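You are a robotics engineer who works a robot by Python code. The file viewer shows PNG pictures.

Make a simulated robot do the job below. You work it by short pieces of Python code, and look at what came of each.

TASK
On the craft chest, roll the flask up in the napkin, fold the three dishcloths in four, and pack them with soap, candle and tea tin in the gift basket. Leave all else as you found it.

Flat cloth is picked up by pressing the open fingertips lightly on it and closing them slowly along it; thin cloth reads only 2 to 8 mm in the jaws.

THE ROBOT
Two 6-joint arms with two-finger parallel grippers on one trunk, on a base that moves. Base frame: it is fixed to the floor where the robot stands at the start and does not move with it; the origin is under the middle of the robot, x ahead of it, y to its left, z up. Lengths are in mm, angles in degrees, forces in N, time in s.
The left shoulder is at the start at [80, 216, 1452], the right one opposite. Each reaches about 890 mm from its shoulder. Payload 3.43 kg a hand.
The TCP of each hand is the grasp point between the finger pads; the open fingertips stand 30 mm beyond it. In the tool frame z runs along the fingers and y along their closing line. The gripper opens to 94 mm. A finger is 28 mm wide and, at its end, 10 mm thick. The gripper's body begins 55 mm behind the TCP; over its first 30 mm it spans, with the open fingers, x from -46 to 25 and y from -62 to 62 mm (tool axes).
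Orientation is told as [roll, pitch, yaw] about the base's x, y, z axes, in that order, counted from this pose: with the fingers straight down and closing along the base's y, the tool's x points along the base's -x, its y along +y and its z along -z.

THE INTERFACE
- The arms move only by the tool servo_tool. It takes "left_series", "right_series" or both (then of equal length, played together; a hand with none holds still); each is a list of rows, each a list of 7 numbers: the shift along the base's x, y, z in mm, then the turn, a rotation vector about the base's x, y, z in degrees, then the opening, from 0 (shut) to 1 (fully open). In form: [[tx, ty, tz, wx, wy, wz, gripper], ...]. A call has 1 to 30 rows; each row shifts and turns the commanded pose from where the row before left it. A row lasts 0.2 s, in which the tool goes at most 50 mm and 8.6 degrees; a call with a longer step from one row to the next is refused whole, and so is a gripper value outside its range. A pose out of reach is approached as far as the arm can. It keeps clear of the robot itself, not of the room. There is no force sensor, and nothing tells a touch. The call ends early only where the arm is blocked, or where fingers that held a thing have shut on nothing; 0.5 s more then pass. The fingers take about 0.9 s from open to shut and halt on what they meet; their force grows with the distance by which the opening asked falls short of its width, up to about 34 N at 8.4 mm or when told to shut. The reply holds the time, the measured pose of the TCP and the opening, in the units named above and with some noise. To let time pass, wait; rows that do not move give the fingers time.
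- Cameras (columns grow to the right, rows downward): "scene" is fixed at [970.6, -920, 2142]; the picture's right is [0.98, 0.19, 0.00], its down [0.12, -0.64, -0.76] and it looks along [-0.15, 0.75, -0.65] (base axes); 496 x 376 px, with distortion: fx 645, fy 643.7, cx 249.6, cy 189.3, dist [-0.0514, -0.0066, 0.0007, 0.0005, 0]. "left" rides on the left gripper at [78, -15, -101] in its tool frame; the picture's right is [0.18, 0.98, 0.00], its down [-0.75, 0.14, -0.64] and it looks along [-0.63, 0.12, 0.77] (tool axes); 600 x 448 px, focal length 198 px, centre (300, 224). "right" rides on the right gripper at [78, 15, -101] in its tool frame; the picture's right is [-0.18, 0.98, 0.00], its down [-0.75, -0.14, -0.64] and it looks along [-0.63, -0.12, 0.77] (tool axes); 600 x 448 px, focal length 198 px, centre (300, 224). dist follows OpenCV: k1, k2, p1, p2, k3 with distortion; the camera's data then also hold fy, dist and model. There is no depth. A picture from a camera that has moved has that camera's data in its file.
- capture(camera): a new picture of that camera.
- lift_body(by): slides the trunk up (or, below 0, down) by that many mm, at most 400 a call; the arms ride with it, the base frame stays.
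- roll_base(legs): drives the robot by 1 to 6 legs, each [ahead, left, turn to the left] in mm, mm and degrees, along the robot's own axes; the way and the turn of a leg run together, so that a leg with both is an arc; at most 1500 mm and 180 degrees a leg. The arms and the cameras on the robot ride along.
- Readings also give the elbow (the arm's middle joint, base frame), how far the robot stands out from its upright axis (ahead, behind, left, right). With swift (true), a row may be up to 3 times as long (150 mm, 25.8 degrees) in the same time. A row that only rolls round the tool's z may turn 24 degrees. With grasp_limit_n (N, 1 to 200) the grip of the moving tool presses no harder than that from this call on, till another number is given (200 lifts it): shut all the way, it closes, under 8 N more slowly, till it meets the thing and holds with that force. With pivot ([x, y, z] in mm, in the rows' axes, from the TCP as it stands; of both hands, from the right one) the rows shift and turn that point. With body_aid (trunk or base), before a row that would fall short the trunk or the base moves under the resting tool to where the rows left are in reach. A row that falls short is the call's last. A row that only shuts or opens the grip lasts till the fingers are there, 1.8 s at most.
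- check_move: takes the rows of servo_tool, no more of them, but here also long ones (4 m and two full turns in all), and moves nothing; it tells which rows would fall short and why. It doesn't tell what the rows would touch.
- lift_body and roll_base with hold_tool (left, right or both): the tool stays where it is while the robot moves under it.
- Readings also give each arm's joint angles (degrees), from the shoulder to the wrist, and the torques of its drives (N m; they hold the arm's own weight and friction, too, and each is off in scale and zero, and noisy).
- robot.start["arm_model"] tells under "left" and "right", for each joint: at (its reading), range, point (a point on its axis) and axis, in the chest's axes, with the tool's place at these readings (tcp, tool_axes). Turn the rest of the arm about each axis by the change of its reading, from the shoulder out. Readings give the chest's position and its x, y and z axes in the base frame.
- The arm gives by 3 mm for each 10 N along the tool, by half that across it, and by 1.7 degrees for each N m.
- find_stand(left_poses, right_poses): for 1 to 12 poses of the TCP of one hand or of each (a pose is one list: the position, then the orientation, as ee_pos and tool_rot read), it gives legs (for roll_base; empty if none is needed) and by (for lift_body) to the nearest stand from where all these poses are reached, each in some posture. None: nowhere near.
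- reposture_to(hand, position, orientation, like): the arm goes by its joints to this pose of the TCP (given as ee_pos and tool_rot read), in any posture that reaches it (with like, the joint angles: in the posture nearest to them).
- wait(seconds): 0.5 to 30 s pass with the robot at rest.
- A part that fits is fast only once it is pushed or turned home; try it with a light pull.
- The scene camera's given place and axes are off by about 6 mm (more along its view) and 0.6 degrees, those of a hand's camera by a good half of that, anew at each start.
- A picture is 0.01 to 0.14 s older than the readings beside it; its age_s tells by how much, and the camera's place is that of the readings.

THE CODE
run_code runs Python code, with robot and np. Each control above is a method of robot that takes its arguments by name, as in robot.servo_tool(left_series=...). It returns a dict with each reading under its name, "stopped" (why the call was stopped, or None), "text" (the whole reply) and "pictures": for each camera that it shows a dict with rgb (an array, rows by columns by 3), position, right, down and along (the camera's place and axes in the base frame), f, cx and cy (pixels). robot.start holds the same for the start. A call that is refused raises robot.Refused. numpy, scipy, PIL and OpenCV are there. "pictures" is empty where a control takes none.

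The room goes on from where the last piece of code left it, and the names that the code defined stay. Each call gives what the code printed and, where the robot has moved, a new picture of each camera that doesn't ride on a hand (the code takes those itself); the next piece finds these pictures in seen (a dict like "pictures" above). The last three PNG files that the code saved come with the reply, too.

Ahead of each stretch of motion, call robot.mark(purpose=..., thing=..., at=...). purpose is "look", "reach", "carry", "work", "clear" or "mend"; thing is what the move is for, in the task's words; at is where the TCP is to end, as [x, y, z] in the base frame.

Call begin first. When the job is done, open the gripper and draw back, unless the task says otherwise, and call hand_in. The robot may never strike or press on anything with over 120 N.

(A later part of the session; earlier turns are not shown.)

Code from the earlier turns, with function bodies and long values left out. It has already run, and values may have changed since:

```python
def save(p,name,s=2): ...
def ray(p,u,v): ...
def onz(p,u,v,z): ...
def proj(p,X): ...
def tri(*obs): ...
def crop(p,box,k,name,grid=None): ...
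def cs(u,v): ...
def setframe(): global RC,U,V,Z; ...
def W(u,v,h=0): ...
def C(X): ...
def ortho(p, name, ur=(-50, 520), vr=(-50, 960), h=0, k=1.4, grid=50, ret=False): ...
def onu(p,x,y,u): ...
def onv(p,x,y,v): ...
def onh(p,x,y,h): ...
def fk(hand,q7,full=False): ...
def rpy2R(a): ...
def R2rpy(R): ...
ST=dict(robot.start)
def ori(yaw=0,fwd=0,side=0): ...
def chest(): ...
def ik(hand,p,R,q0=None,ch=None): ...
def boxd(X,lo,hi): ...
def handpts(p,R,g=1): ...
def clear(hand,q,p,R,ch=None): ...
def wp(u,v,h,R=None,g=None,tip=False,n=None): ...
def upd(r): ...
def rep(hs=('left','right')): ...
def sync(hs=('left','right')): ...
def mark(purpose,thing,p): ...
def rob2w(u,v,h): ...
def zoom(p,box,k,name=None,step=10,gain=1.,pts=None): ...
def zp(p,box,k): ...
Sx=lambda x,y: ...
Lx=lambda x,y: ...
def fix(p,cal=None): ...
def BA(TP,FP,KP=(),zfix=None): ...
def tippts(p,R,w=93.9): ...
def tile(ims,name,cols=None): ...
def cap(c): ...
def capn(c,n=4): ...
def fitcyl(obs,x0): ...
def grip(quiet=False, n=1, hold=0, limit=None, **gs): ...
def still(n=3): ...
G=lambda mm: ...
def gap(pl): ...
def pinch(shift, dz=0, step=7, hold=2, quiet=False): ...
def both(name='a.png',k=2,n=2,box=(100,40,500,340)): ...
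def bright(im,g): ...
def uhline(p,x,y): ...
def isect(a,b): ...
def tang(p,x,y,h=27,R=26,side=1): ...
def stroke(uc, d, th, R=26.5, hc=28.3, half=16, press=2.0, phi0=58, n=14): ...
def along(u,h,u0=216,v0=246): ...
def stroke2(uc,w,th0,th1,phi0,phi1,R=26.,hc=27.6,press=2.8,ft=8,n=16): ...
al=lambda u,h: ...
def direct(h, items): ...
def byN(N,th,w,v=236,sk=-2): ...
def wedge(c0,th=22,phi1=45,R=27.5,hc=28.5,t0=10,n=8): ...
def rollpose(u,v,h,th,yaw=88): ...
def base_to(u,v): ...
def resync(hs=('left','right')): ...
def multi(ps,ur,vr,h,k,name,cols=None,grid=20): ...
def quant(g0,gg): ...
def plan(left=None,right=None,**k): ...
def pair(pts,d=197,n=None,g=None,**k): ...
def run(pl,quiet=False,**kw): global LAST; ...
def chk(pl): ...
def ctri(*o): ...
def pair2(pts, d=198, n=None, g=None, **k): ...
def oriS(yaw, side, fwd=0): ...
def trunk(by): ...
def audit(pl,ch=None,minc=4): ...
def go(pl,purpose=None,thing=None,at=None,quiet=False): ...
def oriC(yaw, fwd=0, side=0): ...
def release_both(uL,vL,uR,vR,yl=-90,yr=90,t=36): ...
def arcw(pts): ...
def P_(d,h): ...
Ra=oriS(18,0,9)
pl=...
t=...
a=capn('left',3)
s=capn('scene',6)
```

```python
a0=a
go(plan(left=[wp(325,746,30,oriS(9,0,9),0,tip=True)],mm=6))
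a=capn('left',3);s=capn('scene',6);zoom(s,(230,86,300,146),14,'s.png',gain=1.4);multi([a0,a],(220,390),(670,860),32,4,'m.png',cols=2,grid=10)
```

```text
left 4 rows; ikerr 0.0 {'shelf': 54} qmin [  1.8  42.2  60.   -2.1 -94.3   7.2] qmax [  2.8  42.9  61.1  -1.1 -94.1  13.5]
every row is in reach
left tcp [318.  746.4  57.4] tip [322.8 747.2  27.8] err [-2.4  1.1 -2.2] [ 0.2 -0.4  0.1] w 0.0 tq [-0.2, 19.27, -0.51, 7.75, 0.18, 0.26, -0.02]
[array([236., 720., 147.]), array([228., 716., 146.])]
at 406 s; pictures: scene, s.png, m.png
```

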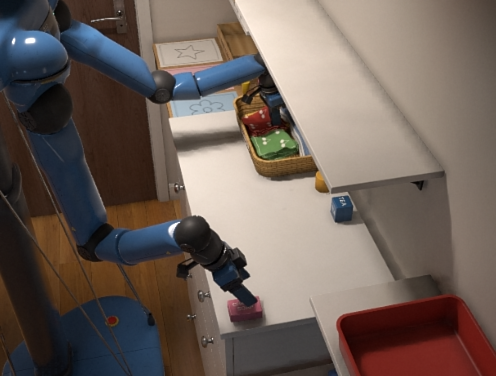

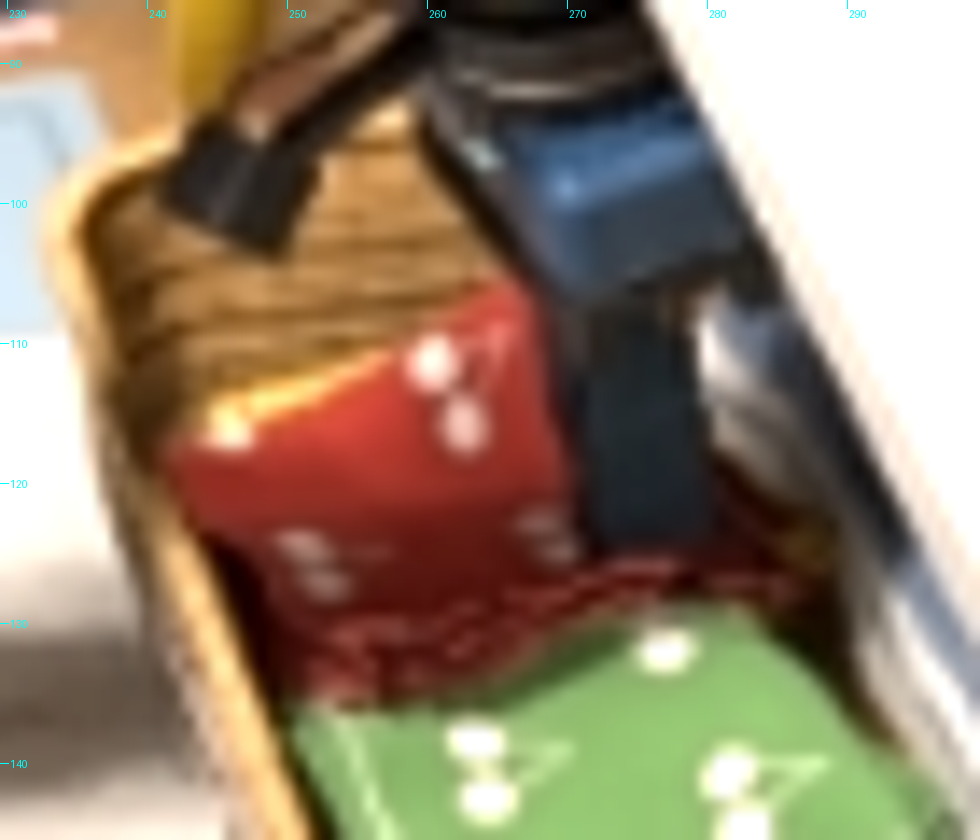

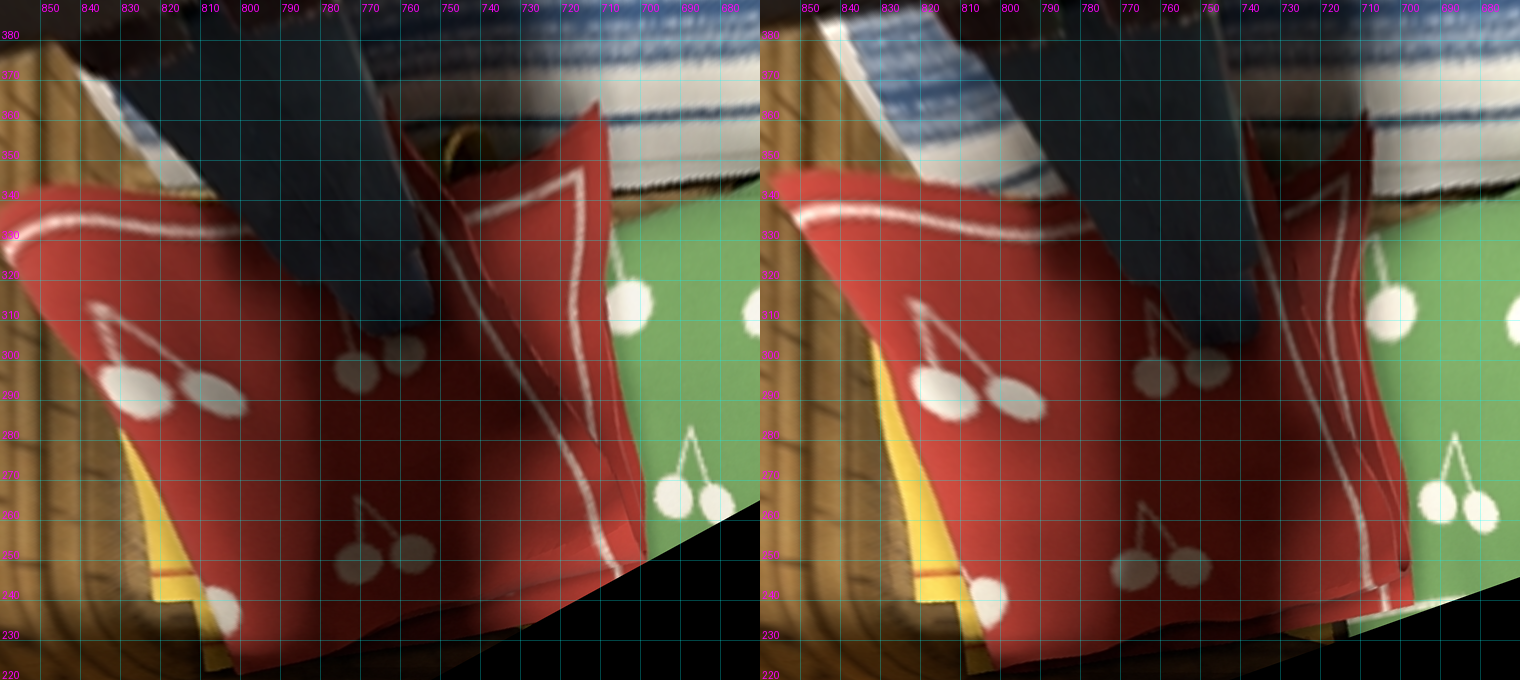

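```python
go(plan(left=[wp(323,726,30,oriS(0,0,9),0,tip=True)],mm=6))
go(plan(left=[wp(323,727,46,oriS(0,0,11),0,tip=True),wp(305,735,78,oriS(0,0,22),G(20),tip=True)],mm=12),'clear','red dishcloth',W(295,735,106))
a=capn('left',4);s=capn('scene',6);zoom(s,(230,86,300,166),12,'s.png',gain=1.3);multi([a],(200,400),(660,880),36,5,'m.png',grid=10)
```

```text
left 5 rows; ikerr 0.0 {'shelf': 55} qmin [  0.4  41.6  61.2  -1.  -94.7  -0.3] qmax [  1.6  42.1  62.1   0.1 -94.4   6.2]
every row is in reach
left tcp [316.  726.8  56.9] tip [320.8 726.9  27.3] err [-2.3  0.8 -2.7] [ 0.1 -0.3  0.2] w 0.0 tq [0.04, 20.04, -0.5, 7.29, 0.15, 0.34, 0.02]
left 6 rows; ikerr 0.0 {'shelf': 22} qmin [  0.4  31.2  63.8   0.1 -96.5  -1.2] qmax [  1.5  41.3  87.1   0.5 -95.3  -0.3]
every row is in reach
left tcp [291.1 736.2 103.4] tip [302.5 736.2  75.6] err [-2.6  1.2 -2.4] [ 0.  -0.3  0.2] w 20.1 tq [0.2, 17.27, -0.49, 7.08, 0.05, 0.6, 0.01]
[array([180., 720., 168.])]
at 409 s; pictures: scene, s.png, m.png
```

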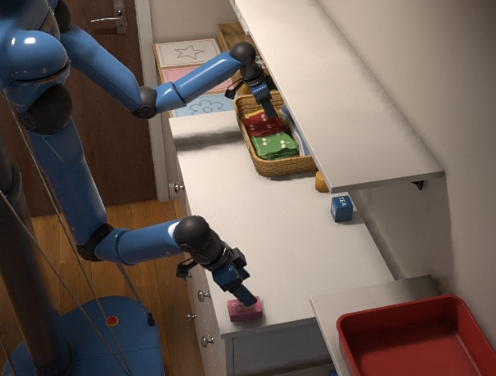

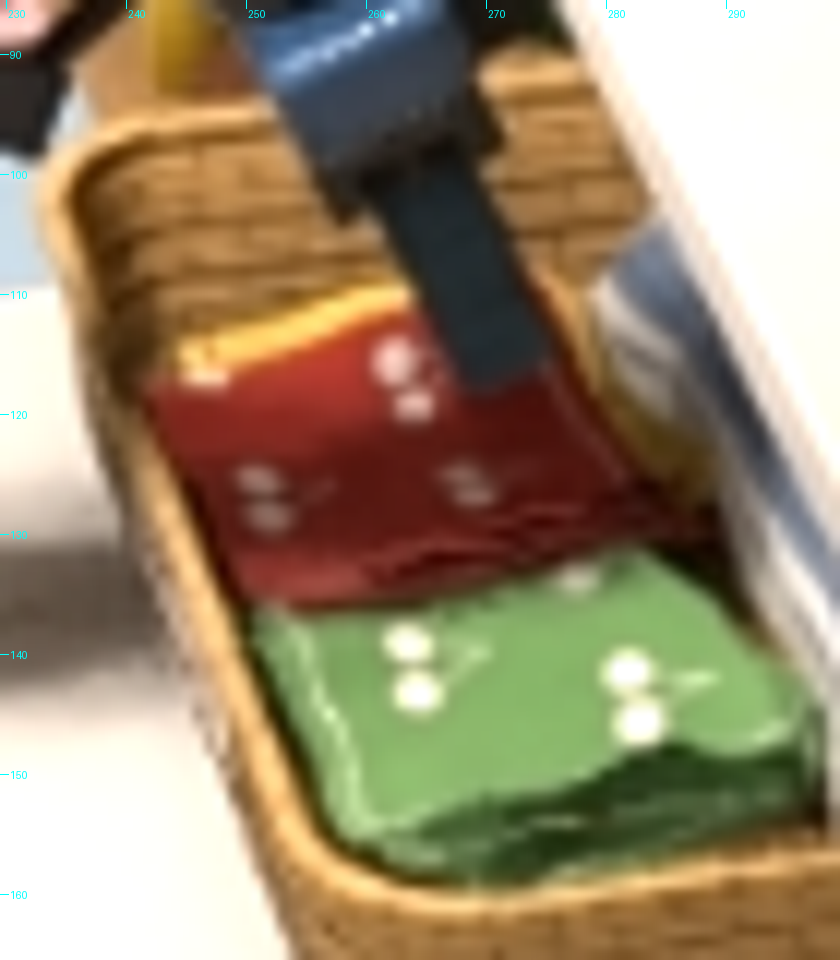

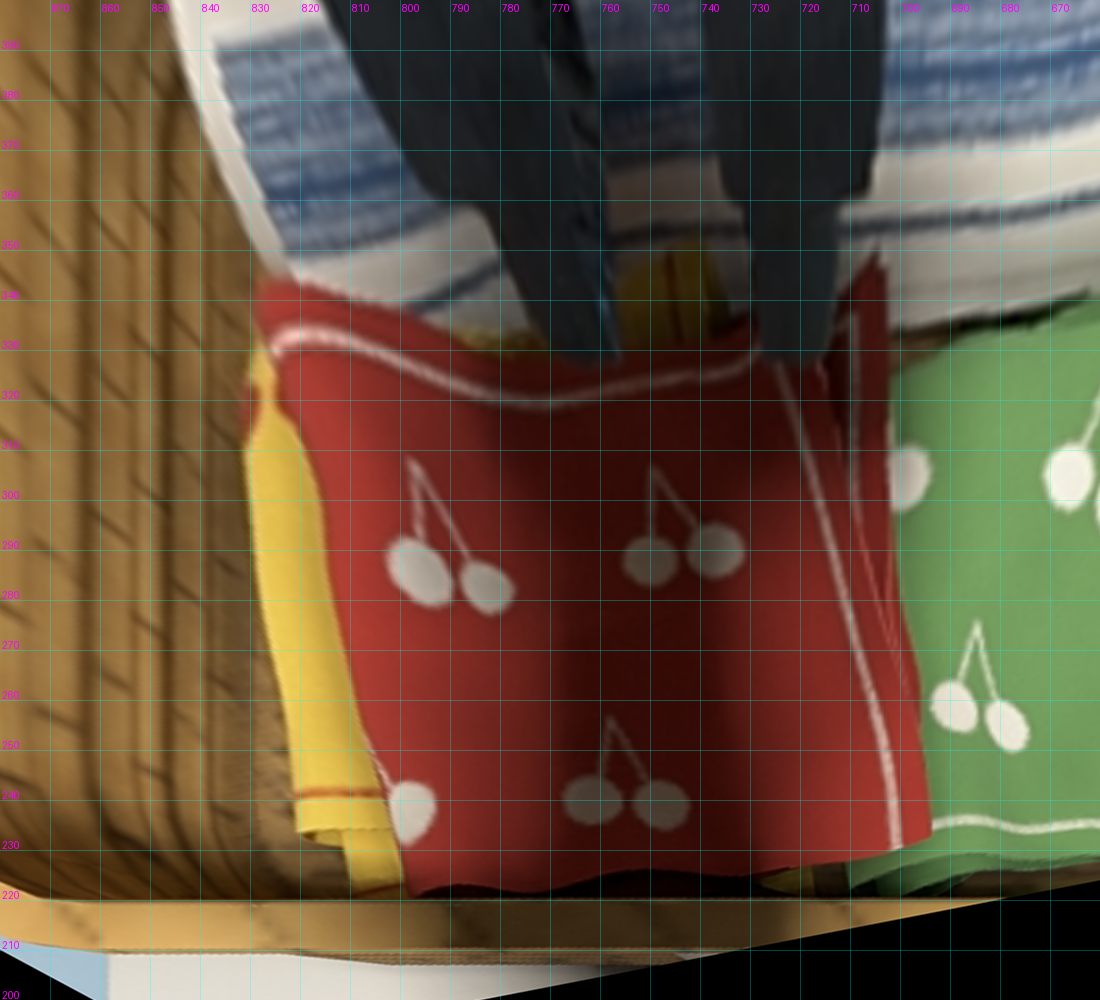

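```python
b=capn('right',8)
tile([zoom(b,(200,55,330,195),6,gain=1.5),ortho(b,None,ur=(10,130),vr=(0,100),k=7,grid=10,h=24)],'b.png')
for xy in((216,118),(291,101),(305,172),(256,180)):print(onh(b,*xy,24).round(1))
for xy in((218,88),(288,74)):print(onh(b,*xy,0).round(1))
```

```text
[31.7 26.9 24. ]
[31.  73.9 24. ]
[101.7  72.7  24. ]
[101.2  26.2  24. ]
[29.9 27.7  0. ]
[31.2 73.7  0. ]
at 409 s; pictures: b.png
```

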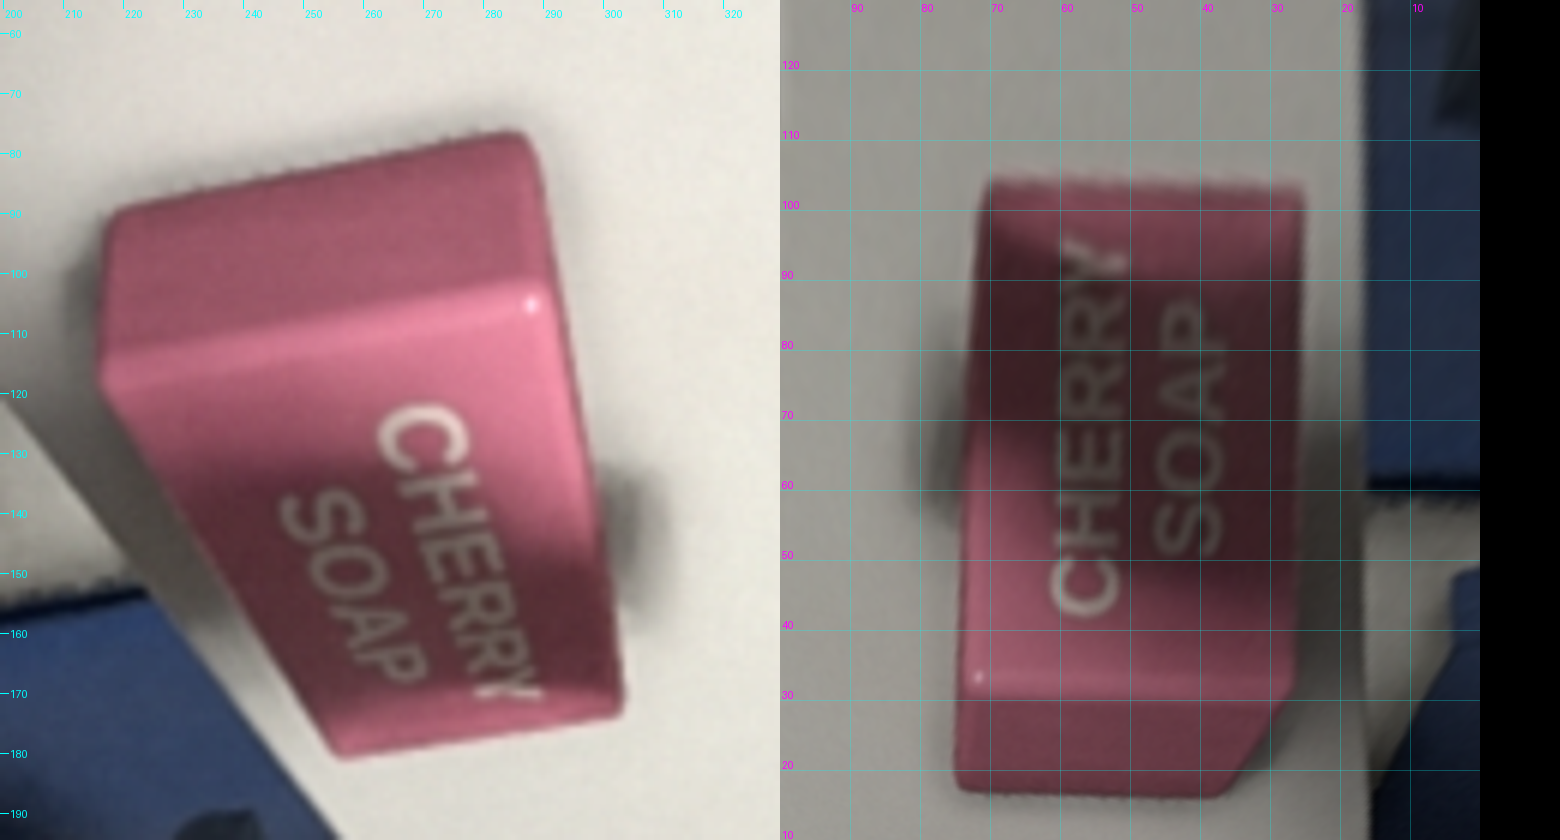

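```python
Rsoap=oriS(-1.5,0,30)
pl=plan(left=[wp(300,660,100,ori(0,30),G(50),tip=True),wp(318,575,104,ori(0,35),G(68),tip=True)],
        right=[wp(74,50,40,Rsoap,G(66),tip=True),wp(73,47.5,12,Rsoap,G(66),tip=True)],mm=22)
go(pl,'reach','soap',W(59,49.5,39))
a,b=both('a.png');s=capn('scene',6)
tile([bright(ortho(a,None,ur=(190,400),vr=(490,660),k=4,grid=10,h=h),1.3) for h in (9,65)],'m.png')
```

```text
left 9 rows; ikerr 0.0 {'shelf': 19} qmin [-16.9  27.2  88.8  -9.7 -96.2  -0.2] qmax [  0.4  30.4  95.3   0.1 -85.9  14.8]
right 9 rows; ikerr 0.0 {'bodyh': 58} qmin [  41.8    2.2  114.    19.5 -100.8  -36.8] qmax [ 43.2   4.9 119.9  19.8 -92.8 -33.8]
gap 439
every row is in reach
left tcp [298.2 575.4 125.8] tip [315.6 575.3 101.3] err [-2.6  0.4 -2.8] [-0.3 -0.3  0.1] w 68.2 tq [0.3, 16.16, -0.48, 7.82, 0.03, 0.76, -0.02]
right tcp [58.9 50.3 38.4] tip [73.8 49.8 12.4] err [0.9 2.4 0.4] [-0.1  0.2 -0.1] w 66.3 tq [-0.04, 9.99, -0.31, 7.61, 0.23, 0.3, -0.04]
at 412 s; pictures: scene, a.png, m.png
```

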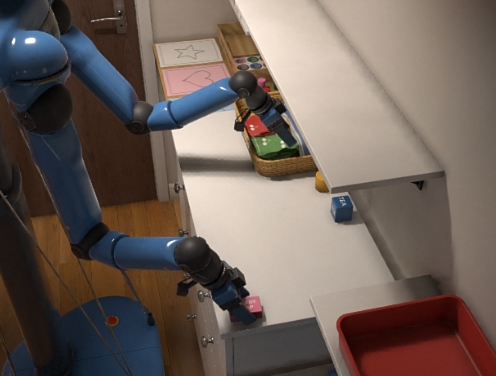

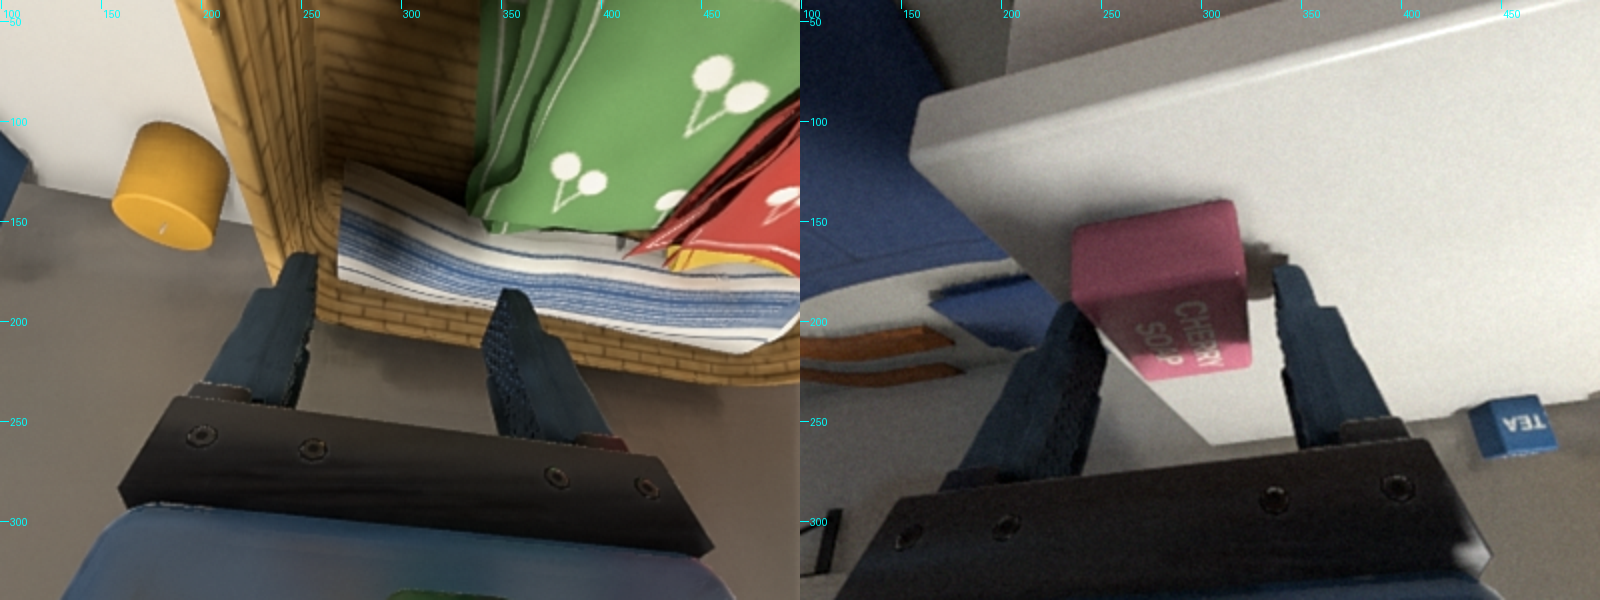

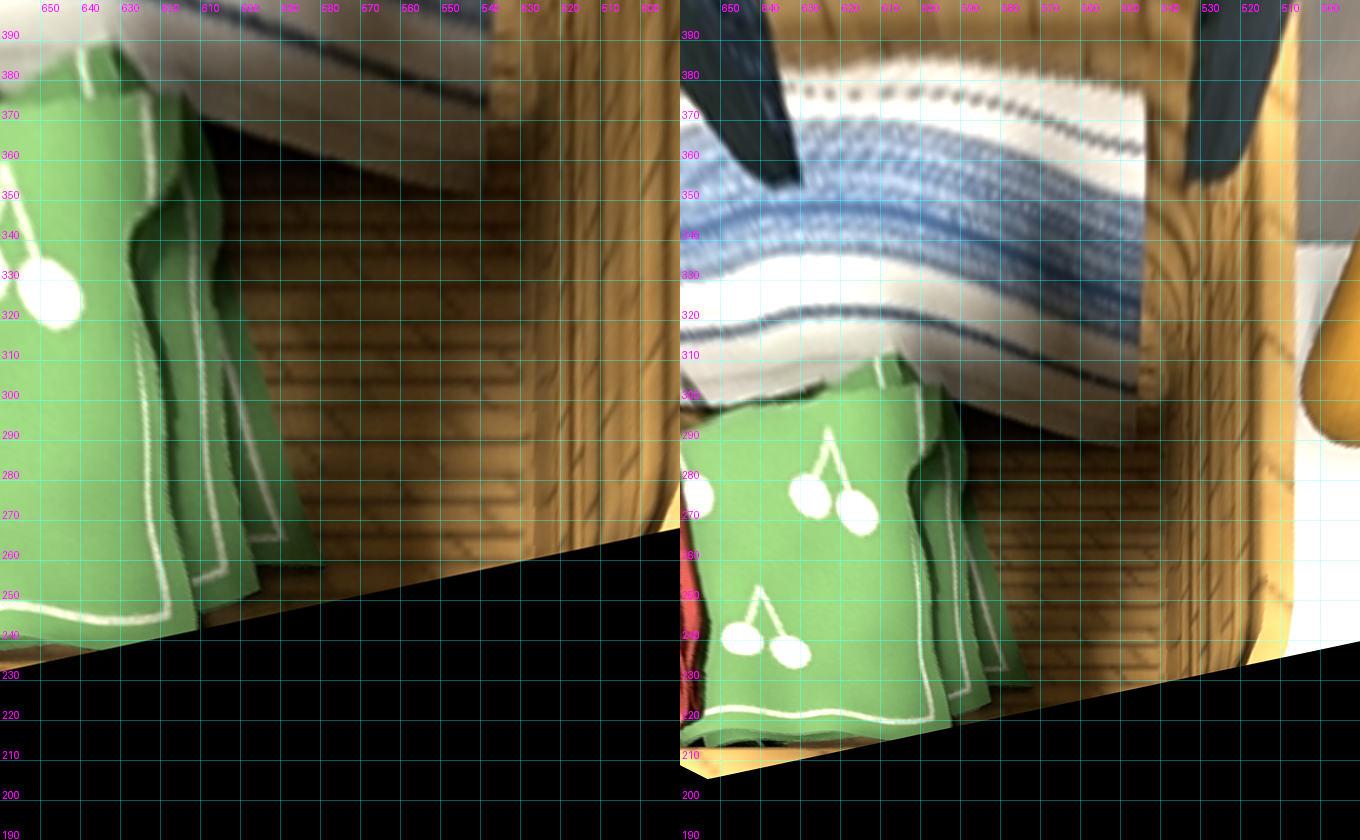

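```python
Rn=rpy2R(ST['left_tool_rot']);pn=np.array(ST['left_ee_pos'])
def fake(tip,R):
    p=W(*tip)-30*R[:,2];M=R@Rn.T;q=dict(a)
    q['position']=p+M@(a['position']-pn)
    for k in('right','down','along'): q[k]=M@a[k]
    return q
c1=fake((290.8,684.2,22.9),oriS(0,-34,4));c2=fake((287.8,718.2,63.8),oriS(0,-27,9));c3=fake((285.3,707,119.3),oriS(0,-43,20))
Y=[]
for nm,p1,p2,p3 in(('y1',(382,113),(349,88),None),('y2',(362,131),(335,103),(406,86)),('y3',(346,161),(325,129),(390,111)),('y4',(369,181),(346,143),(406,127))):
    o=[(c1,*p1),(c2,*p2)]+([(c3,*p3)] if p3 else []);r=ctri(*o);Y.append(r[0]);print(nm,r)
Y=np.array(Y);print(np.linalg.norm(Y[:,None,:2]-Y[None,:,:2],axis=2).round())
zoom(a,(300,0,460,120),7,'b.png',gain=1.4)
print(ctri((c1,223,90),(c2,214,73)),ctri((c1,234,77),(c2,224,62)))
```

```text
y1 (array([232. , 711.1, -12. ]), [0.6, 0.6])
y2 (array([238.5, 710.3,  13.2]), [0.9, 0.5, 0.6])
y3 (array([256.2, 709.1,  19.4]), [1.1, 0.8, 0.6])
y4 (array([262.8, 727.2,  16.3]), [1.5, 2.0, 1.0])
[[ 0.  7. 24. 35.]
 [ 7.  0. 18. 30.]
 [24. 18.  0. 19.]
 [35. 30. 19.  0.]]
(array([245.4, 595.3,  16.9]), [0.4, 0.4]) (array([233.7, 611.9,  20.2]), [0.6, 0.6])
at 412 s; pictures: b.png
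```

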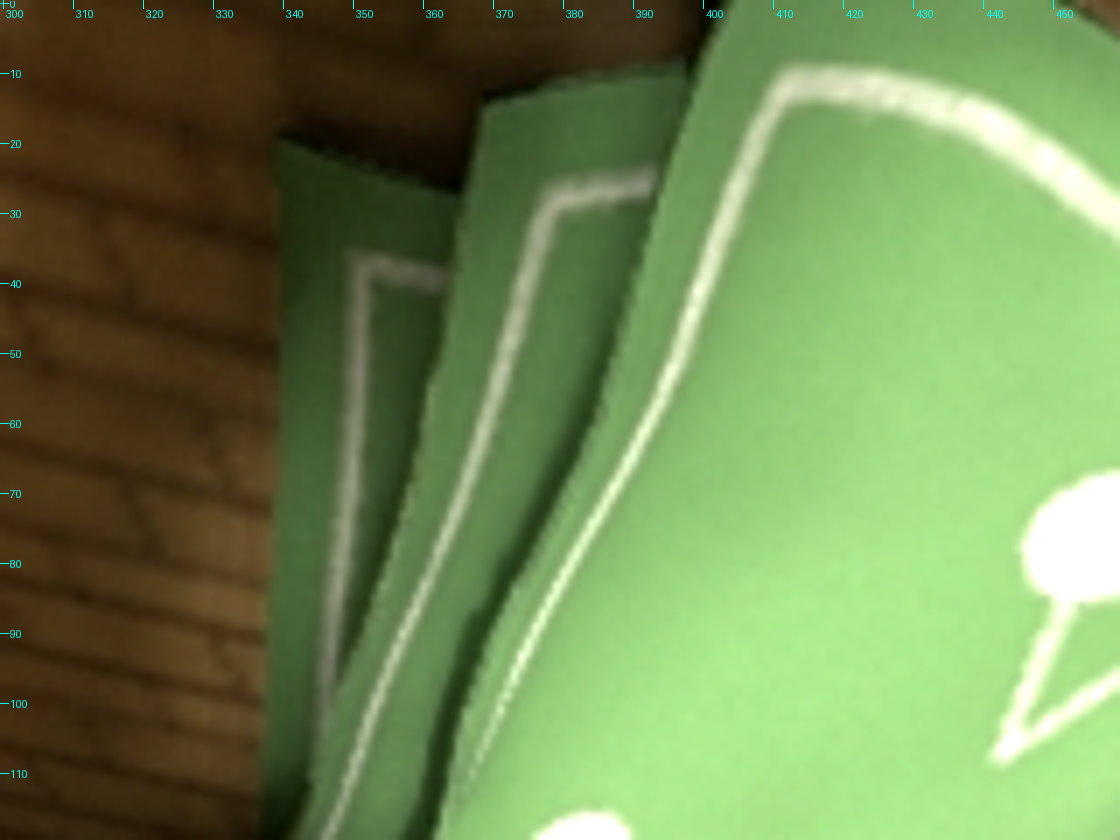

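```python
Ra=oriS(0,0,9)
pl=plan(left=[wp(285,605,84,ori(0,26),G(25),tip=True),wp(261,628,52,oriS(0,0,13),0,tip=True),wp(259,629,34,Ra,0,tip=True),wp(259,629,22.5,Ra,0,tip=True)],mm=15)
go(pl,'mend','green dishcloth',W(264,614,50))
a0=capn('left',3)
go(plan(left=[wp(269,613,22.5,oriS(6,0,9),0,tip=True)],mm=6))
a=capn('left',3);multi([a0,a],(200,370),(560,730),18,4,'m.png',cols=2,grid=10)
```

```text
left 9 rows; ikerr 0.0 {'shelf': 32} qmin [ -16.4   28.2   79.2   -9.1 -103.4    9.8] qmax [-10.1  31.6  92.3  -1.6 -87.6  14.3]
every row is in reach
left tcp [251.3 630.4  49.6] tip [256.1 630.4  20. ] err [-3.   1.4 -2.5] [ 0.  -0.2  0.1] w 0.0 tq [-0.14, 16.45, -0.55, 7.62, 0.08, 0.28, 0.05]
left 5 rows; ikerr 0.0 {'shelf': 62} qmin [ -12.    31.5   75.1   -2.8 -101.4   10.8] qmax [ -10.3   33.6   78.7   -1.8 -100.1   17.4]
every row is in reach
left tcp [262.  613.8  49.6] tip [266.7 614.3  20. ] err [-2.4  1.3 -2.5] [ 0.  -0.1  0.3] w 0.0 tq [-0.08, 17.59, -0.57, 7.39, 0.02, 0.23, 0.06]
[array([158., 614., 138.]), array([171., 588., 138.])]
at 415 s; pictures: scene, m.png
```

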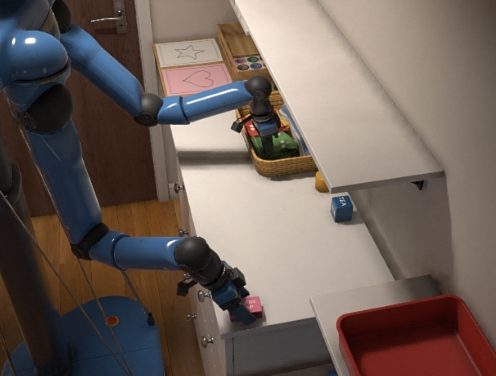

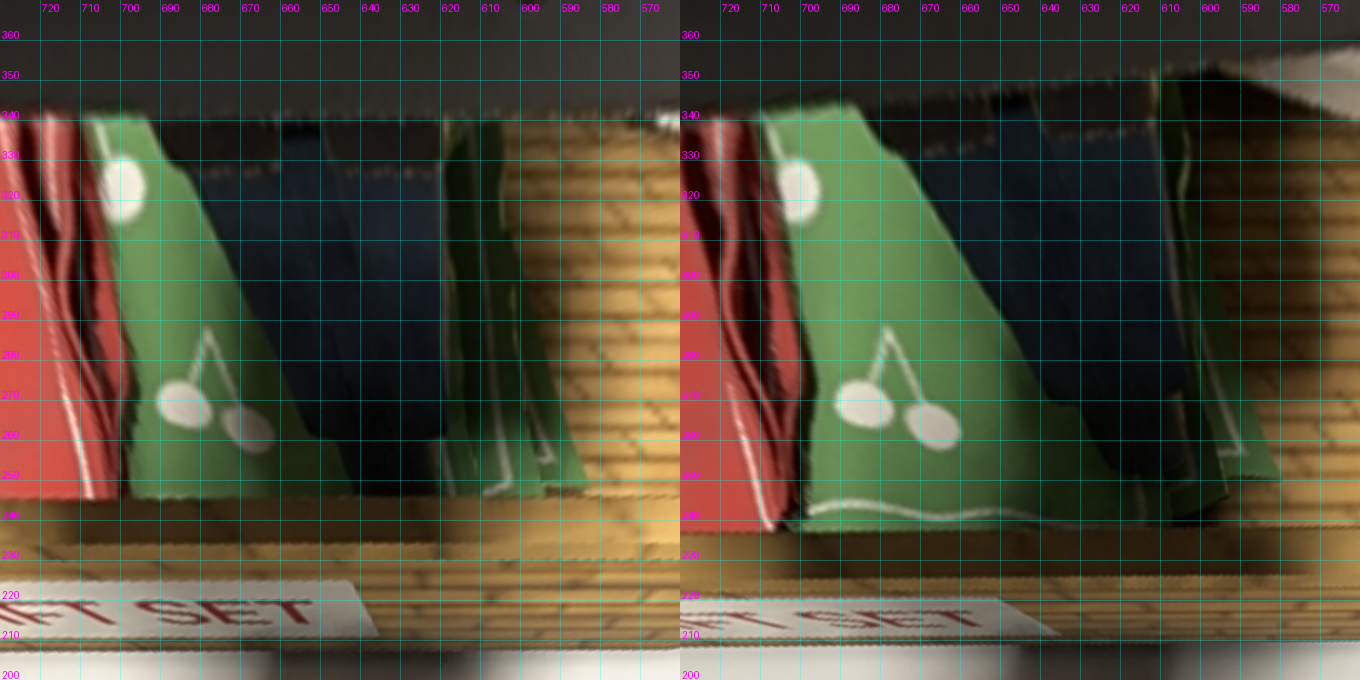

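```python
go(plan(left=[wp(265,620,28,oriS(3,0,9),0,tip=True),wp(260,628,26,Ra,0,tip=True),wp(260,628,18,Ra,0,tip=True)],mm=7))
a0=capn('left',3)
go(plan(left=[wp(269,614,18,oriS(6,0,9),0,tip=True)],mm=5))
a=capn('left',3);multi([a0,a],(200,370),(560,730),16,4,'m.png',cols=2,grid=10)
```

```text
left 5 rows; ikerr 0.0 {'shelf': 57} qmin [ -11.7   31.2   76.1   -2.6 -102.     9.9] qmax [ -10.2   33.4   79.2   -1.6 -100.7   16.1]
every row is in reach
left tcp [253.4 629.2  45.2] tip [258.2 629.3  15.6] err [-1.9  1.2 -2.4] [ 0.  -0.1  0.3] w 0.0 tq [0.15, 16.8, -0.47, 7.4, 0.09, 0.29, 0.03]
left 5 rows; ikerr 0.0 {'shelf': 67} qmin [ -11.8   31.5   74.7   -2.8 -100.6   10.8] qmax [-10.4  33.4  77.9  -1.8 -99.5  17.3]
every row is in reach
left tcp [262.3 614.8  45.7] tip [266.9 615.3  16.1] err [-2.1  1.2 -1.9] [0.  0.  0.3] w 0.0 tq [0.15, 17.41, -0.55, 7.74, 0.09, 0.24, 0.02]
[array([160., 613., 134.]), array([171., 589., 135.])]
at 418 s; pictures: scene, m.png
```

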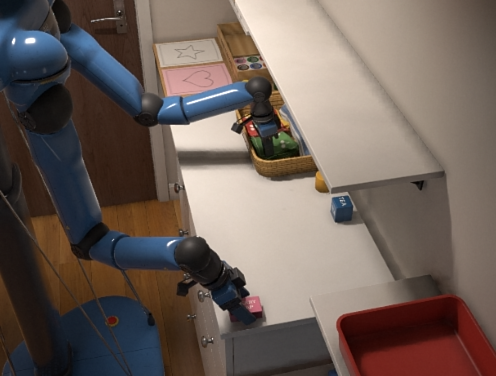

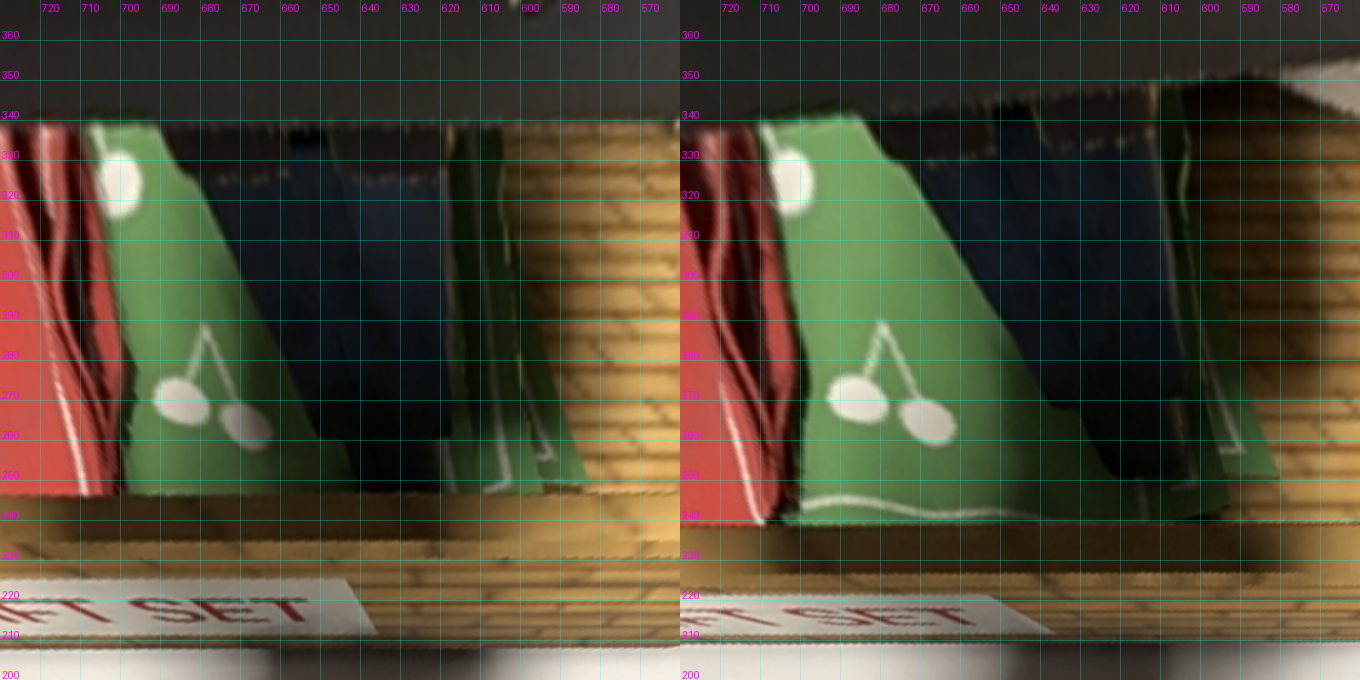

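```python
Rn=rpy2R(ST['left_tool_rot']);pn=np.array(ST['left_ee_pos'])
c4=fake((315.6,575.3,101.3),ori(0,35))
def px(p,u,v,h): return tuple(proj(p,np.array([W(u,v,h)]))[0])
print('low',ctri((c4,339,18.5),(a0,*px(a0,249,583.3,16)),(a,*px(a,250.5,580,16))))
print('low line',ctri((c4,350.5,37),(a0,*px(a0,255.5,592,16)),(a,*px(a,257,589,16))))
print('third',ctri((c4,368.5,14),(a,*px(a,246,593,16))))
print('third line',ctri((c4,377.5,28),(a0,*px(a0,249,603,16)),(a,*px(a,249,601.5,16))))
print('top line',ctri((c4,411,12),(c1,244,92),(c2,233,74)))
tile([zoom(a0,(230,120,350,220),7,gain=2.2),zoom(a,(230,120,350,220),7,gain=2.2)],'b.png')
```

```text
low (array([261.4, 579.4,   0.5]), [1.2, 0.6, 0.8])
low line (array([267.7, 589.8,   2.4]), [1.9, 0.9, 1.0])
third (array([249.1, 593.8,  13.1]), [1.3, 1.3])
third line (array([255.4, 602.9,   8.8]), [2.3, 0.9, 1.5])
top line (array([242.2, 616.2,  15.7]), [1.2, 1.0, 0.3])
at 418 s; pictures: b.png
```

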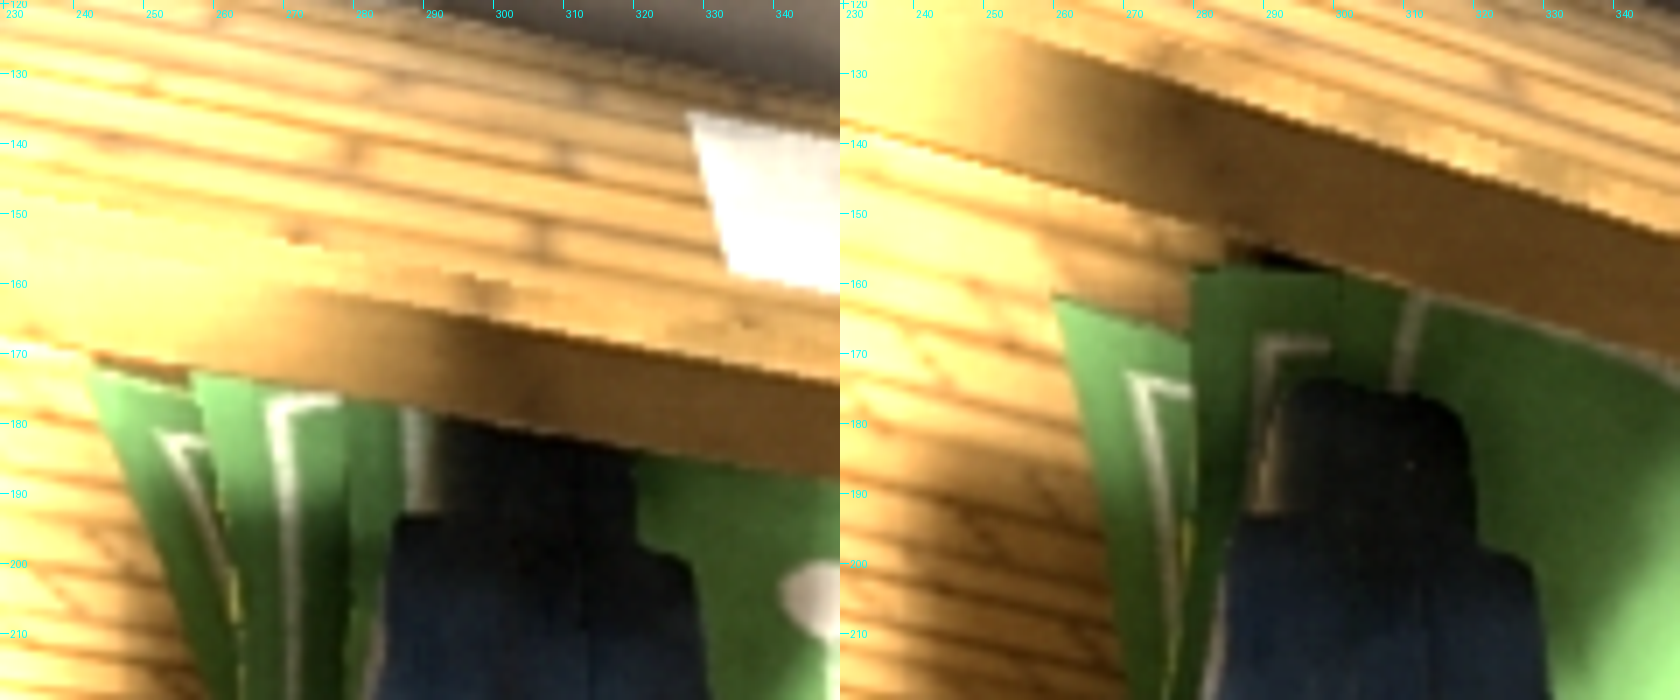

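```python
go(plan(left=[wp(265,620,23,oriS(3,0,9),0,tip=True),wp(262,628,21,Ra,0,tip=True),wp(262,628,12.5,Ra,0,tip=True)],mm=7))
a0=capn('left',3)
go(plan(left=[wp(271,614,12.5,oriS(6,0,9),0,tip=True)],mm=5))
a=capn('left',3);multi([a0,a],(200,370),(560,730),10,4,'m.png',cols=2,grid=10)
```

```text
left 5 rows; ikerr 0.0 {'shelf': 62} qmin [ -11.6   31.4   75.7   -2.6 -101.     9.9] qmax [-10.2  33.1  78.1  -1.6 -99.6  16. ]
every row is in reach
left tcp [254.7 628.8  41.4] tip [259.4 628.8  11.8] err [-2.6  0.8 -0.7] [-0.  0. -0.] w 0.0 tq [0.06, 15.11, -0.54, 6.79, 0.08, 0.12, 0.03]
left 5 rows; ikerr 0.0 {} qmin [-11.8  31.7  73.2  -2.8 -99.4  10.8] qmax [-10.3  33.6  76.5  -1.7 -98.3  17.3]
every row is in reach
left tcp [263.5 614.9  41.4] tip [268.3 615.4  11.8] err [-2.8  1.3 -0.7] [ 0.1 -0.3  0.1] w 0.0 tq [-0.78, 16.3, -0.55, 6.53, 0.17, 0.24, 0.03]
[array([161., 613., 130.]), array([172., 589., 130.])]
at 421 s; pictures: scene, m.png
```

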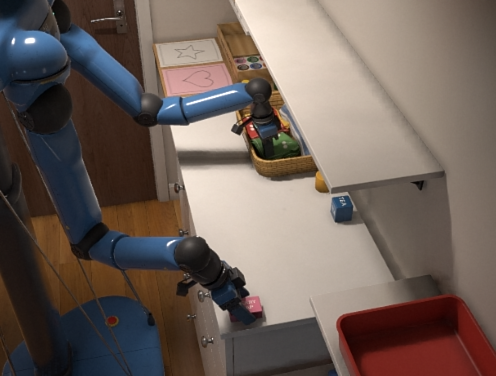

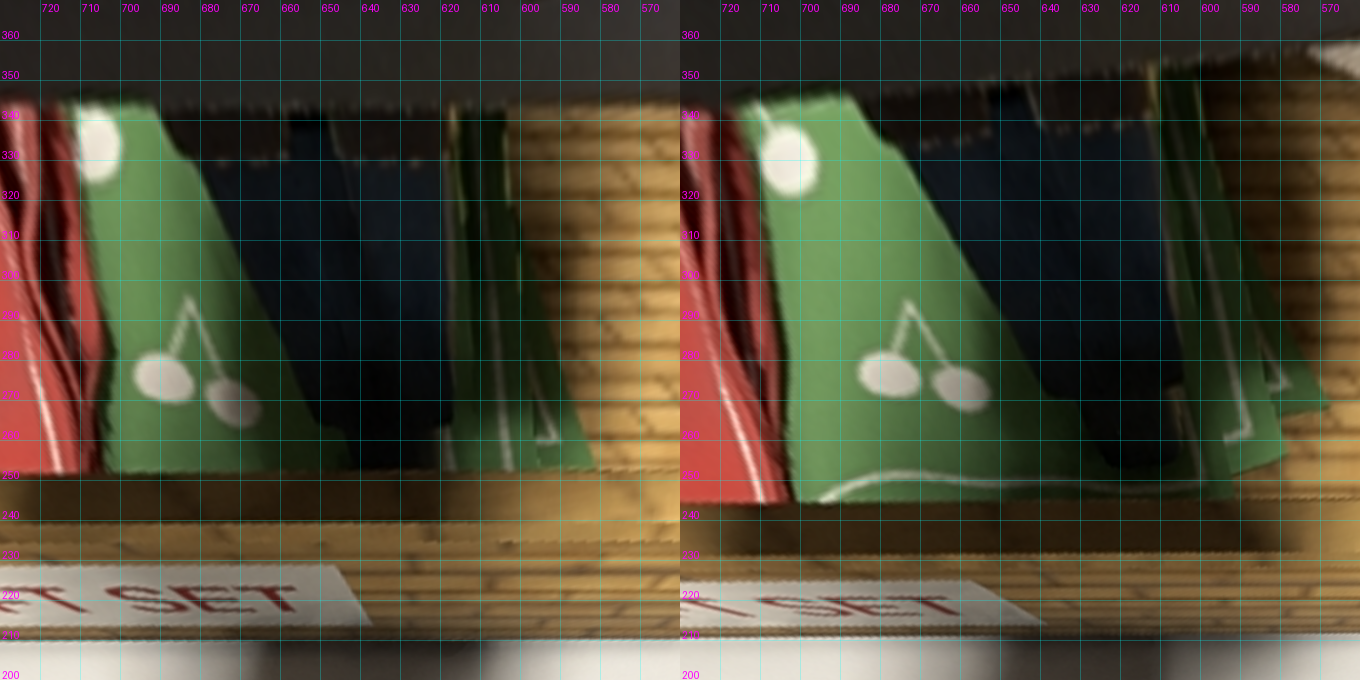

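```python
go(plan(left=[wp(262,630,12.5,Ra,0,tip=True)],mm=6))
pl=plan(left=[wp(263,629,40,oriS(0,0,14),0,tip=True),wp(290,575,96,ori(0,33),G(60),tip=True)],mm=18)
go(pl,'reach','candle',W(375,444,55))
a=capn('left',4);s=capn('scene',6)
tile([bright(ortho(a,None,ur=(190,400),vr=(490,730),k=3.5,grid=10,h=h),1.3) for h in (4,65)],'m.png');zoom(a,(100,0,500,260),3,'b.png',step=20)
```

```text
left 5 rows; ikerr 0.0 {} qmin [-11.6  31.4  73.7  -2.6 -99.6   9.7] qmax [ -9.9  33.4  77.   -1.6 -98.4  16.4]
every row is in reach
left tcp [254.9 630.4  41.4] tip [259.8 630.2  11.8] err [-2.4  0.4 -0.7] [-0.4 -0.3  0. ] w 0.0 tq [0.28, 14.86, -0.53, 6.75, -0.04, -0.01, 0.02]
left 7 rows; ikerr 0.0 {'shelf': 43} qmin [ -17.6   26.3   79.9   -9.6 -100.5    9.7] qmax [-10.1  30.6  94.8  -1.9 -89.4  15.2]
every row is in reach
left tcp [271.3 575.5 118.9] tip [287.7 575.5  93.8] err [-2.3  0.5 -2.3] [ 0.1 -0.1 -0.1] w 60.1 tq [0.5, 16.04, -0.46, 7.19, 0.03, 0.78, -0.01]
at 424 s; pictures: scene, m.png, b.png
```

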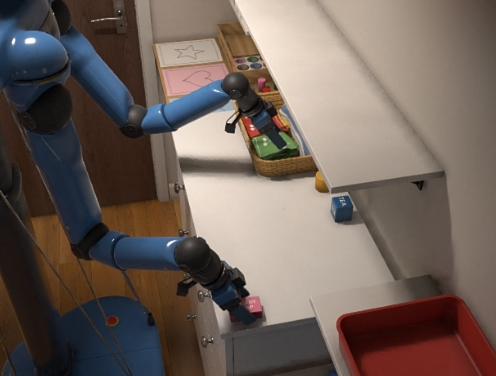

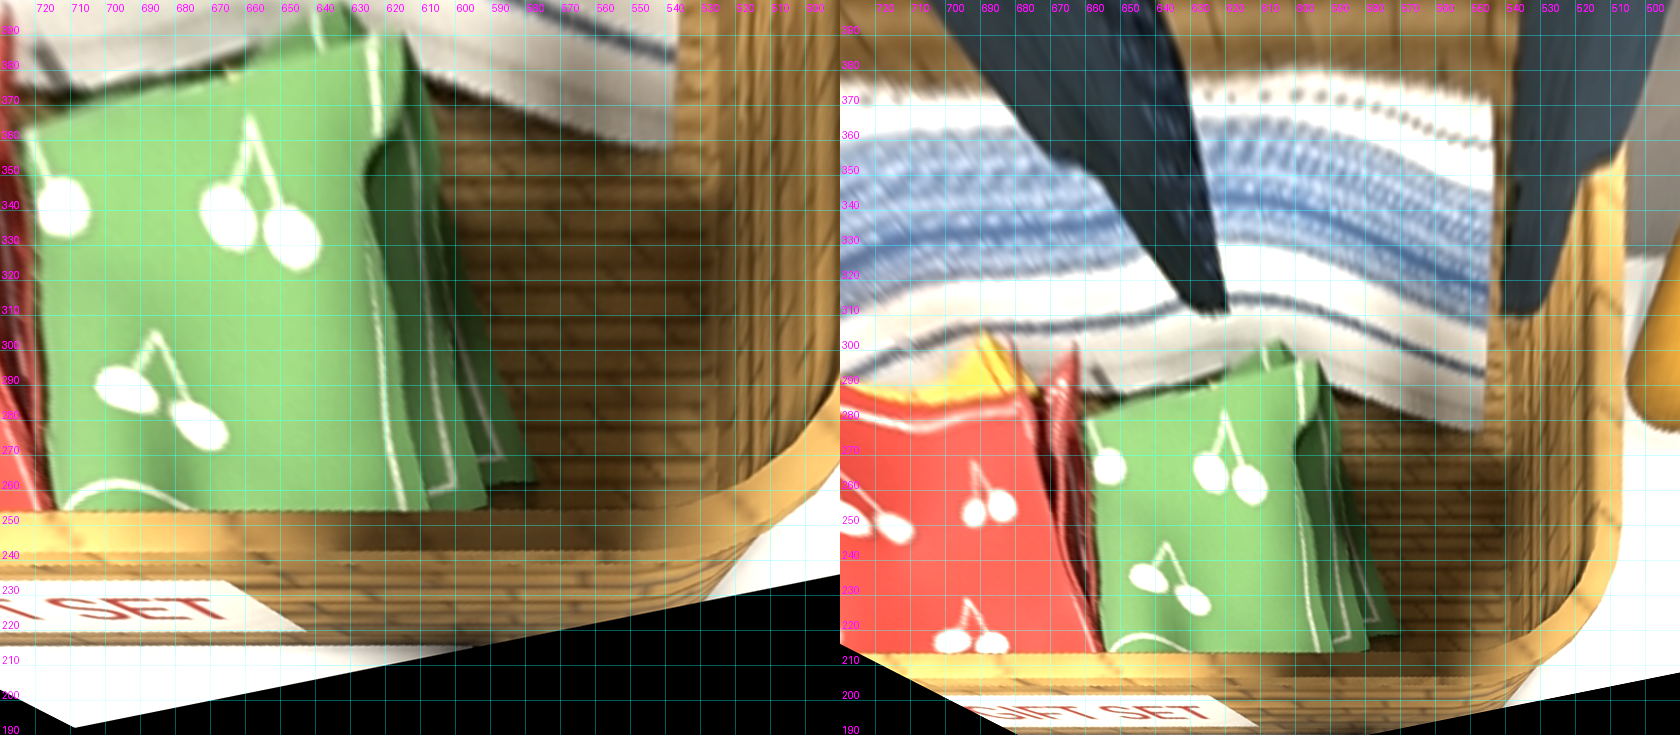

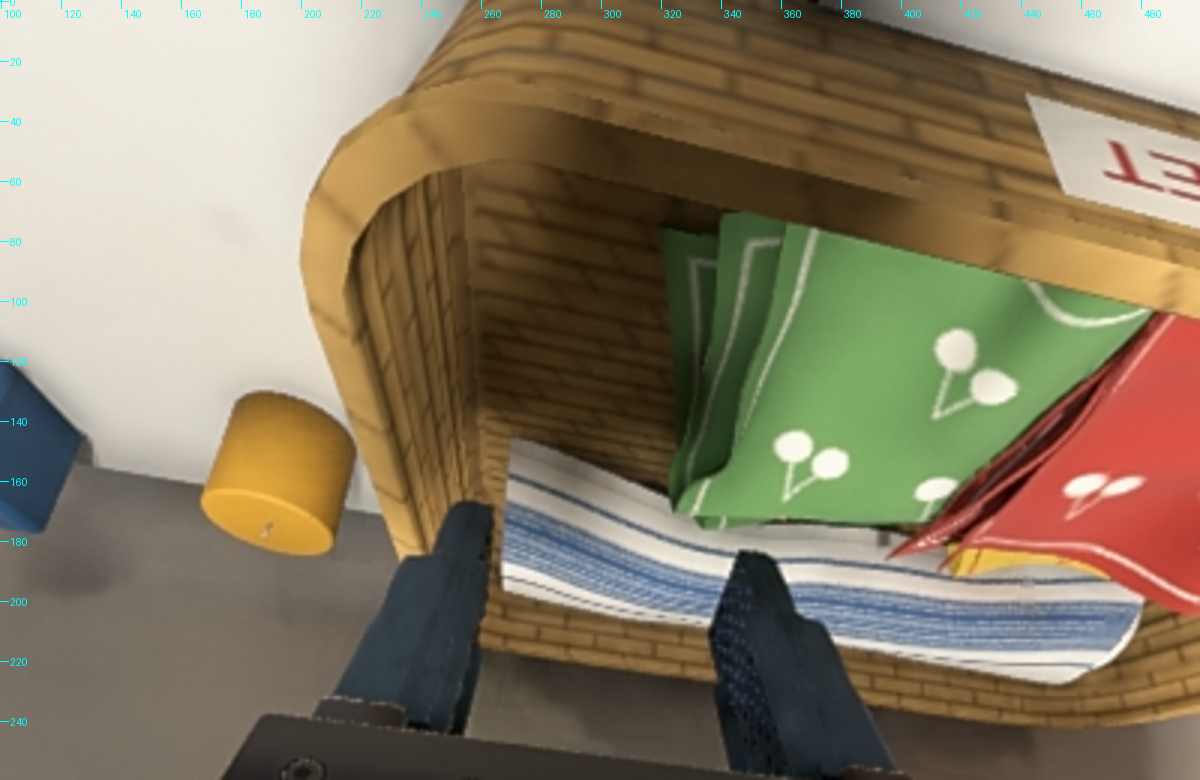

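```python
Rc=ori(0,35)
pl=plan(left=[wp(322,500,96,Rc,G(70),tip=True),wp(358,446,76,Rc,G(70),tip=True)],mm=20)
go(pl,'reach','candle',W(377,444,53))
mark('reach','soap',W(59,49.5,39));grip(right=0,hold=3,limit=12)
a=capn('left',4);b=capn('right',3)
tile([zoom(a,(220,90,380,230),5),zoom(b,(200,110,380,250),5,gain=1.5)],'a.png')
tile([ortho(a,None,ur=(340,440),vr=(395,495),k=6,grid=10,h=h) for h in (0,50)],'m.png')
```

```text
left 9 rows; ikerr 0.0 {'shelf': 36} qmin [-27.8  27.   60.6 -16.3 -88.8  16.1] qmax [-18.6  43.   93.6 -10.1 -72.6  28.5]
every row is in reach
left tcp [338.1 446.2  97.8] tip [355.3 446.2  73.2] err [-2.7  0.2 -2.8] [-0.2  0.1  0. ] w 70.1 tq [0.21, 19.88, -0.57, 8.15, -0.1, 0.6, -0.02]
right tcp [59.  49.7 38.8] tip [73.9 49.3 12.7] err [1.  1.8 0.8] [ 0.   0.3 -0. ] w 47.7 tq [0.1, 10.13, -0.17, 7.74, 0.34, 0.44, -0.05]
at 429 s; pictures: scene, a.png, m.png
```

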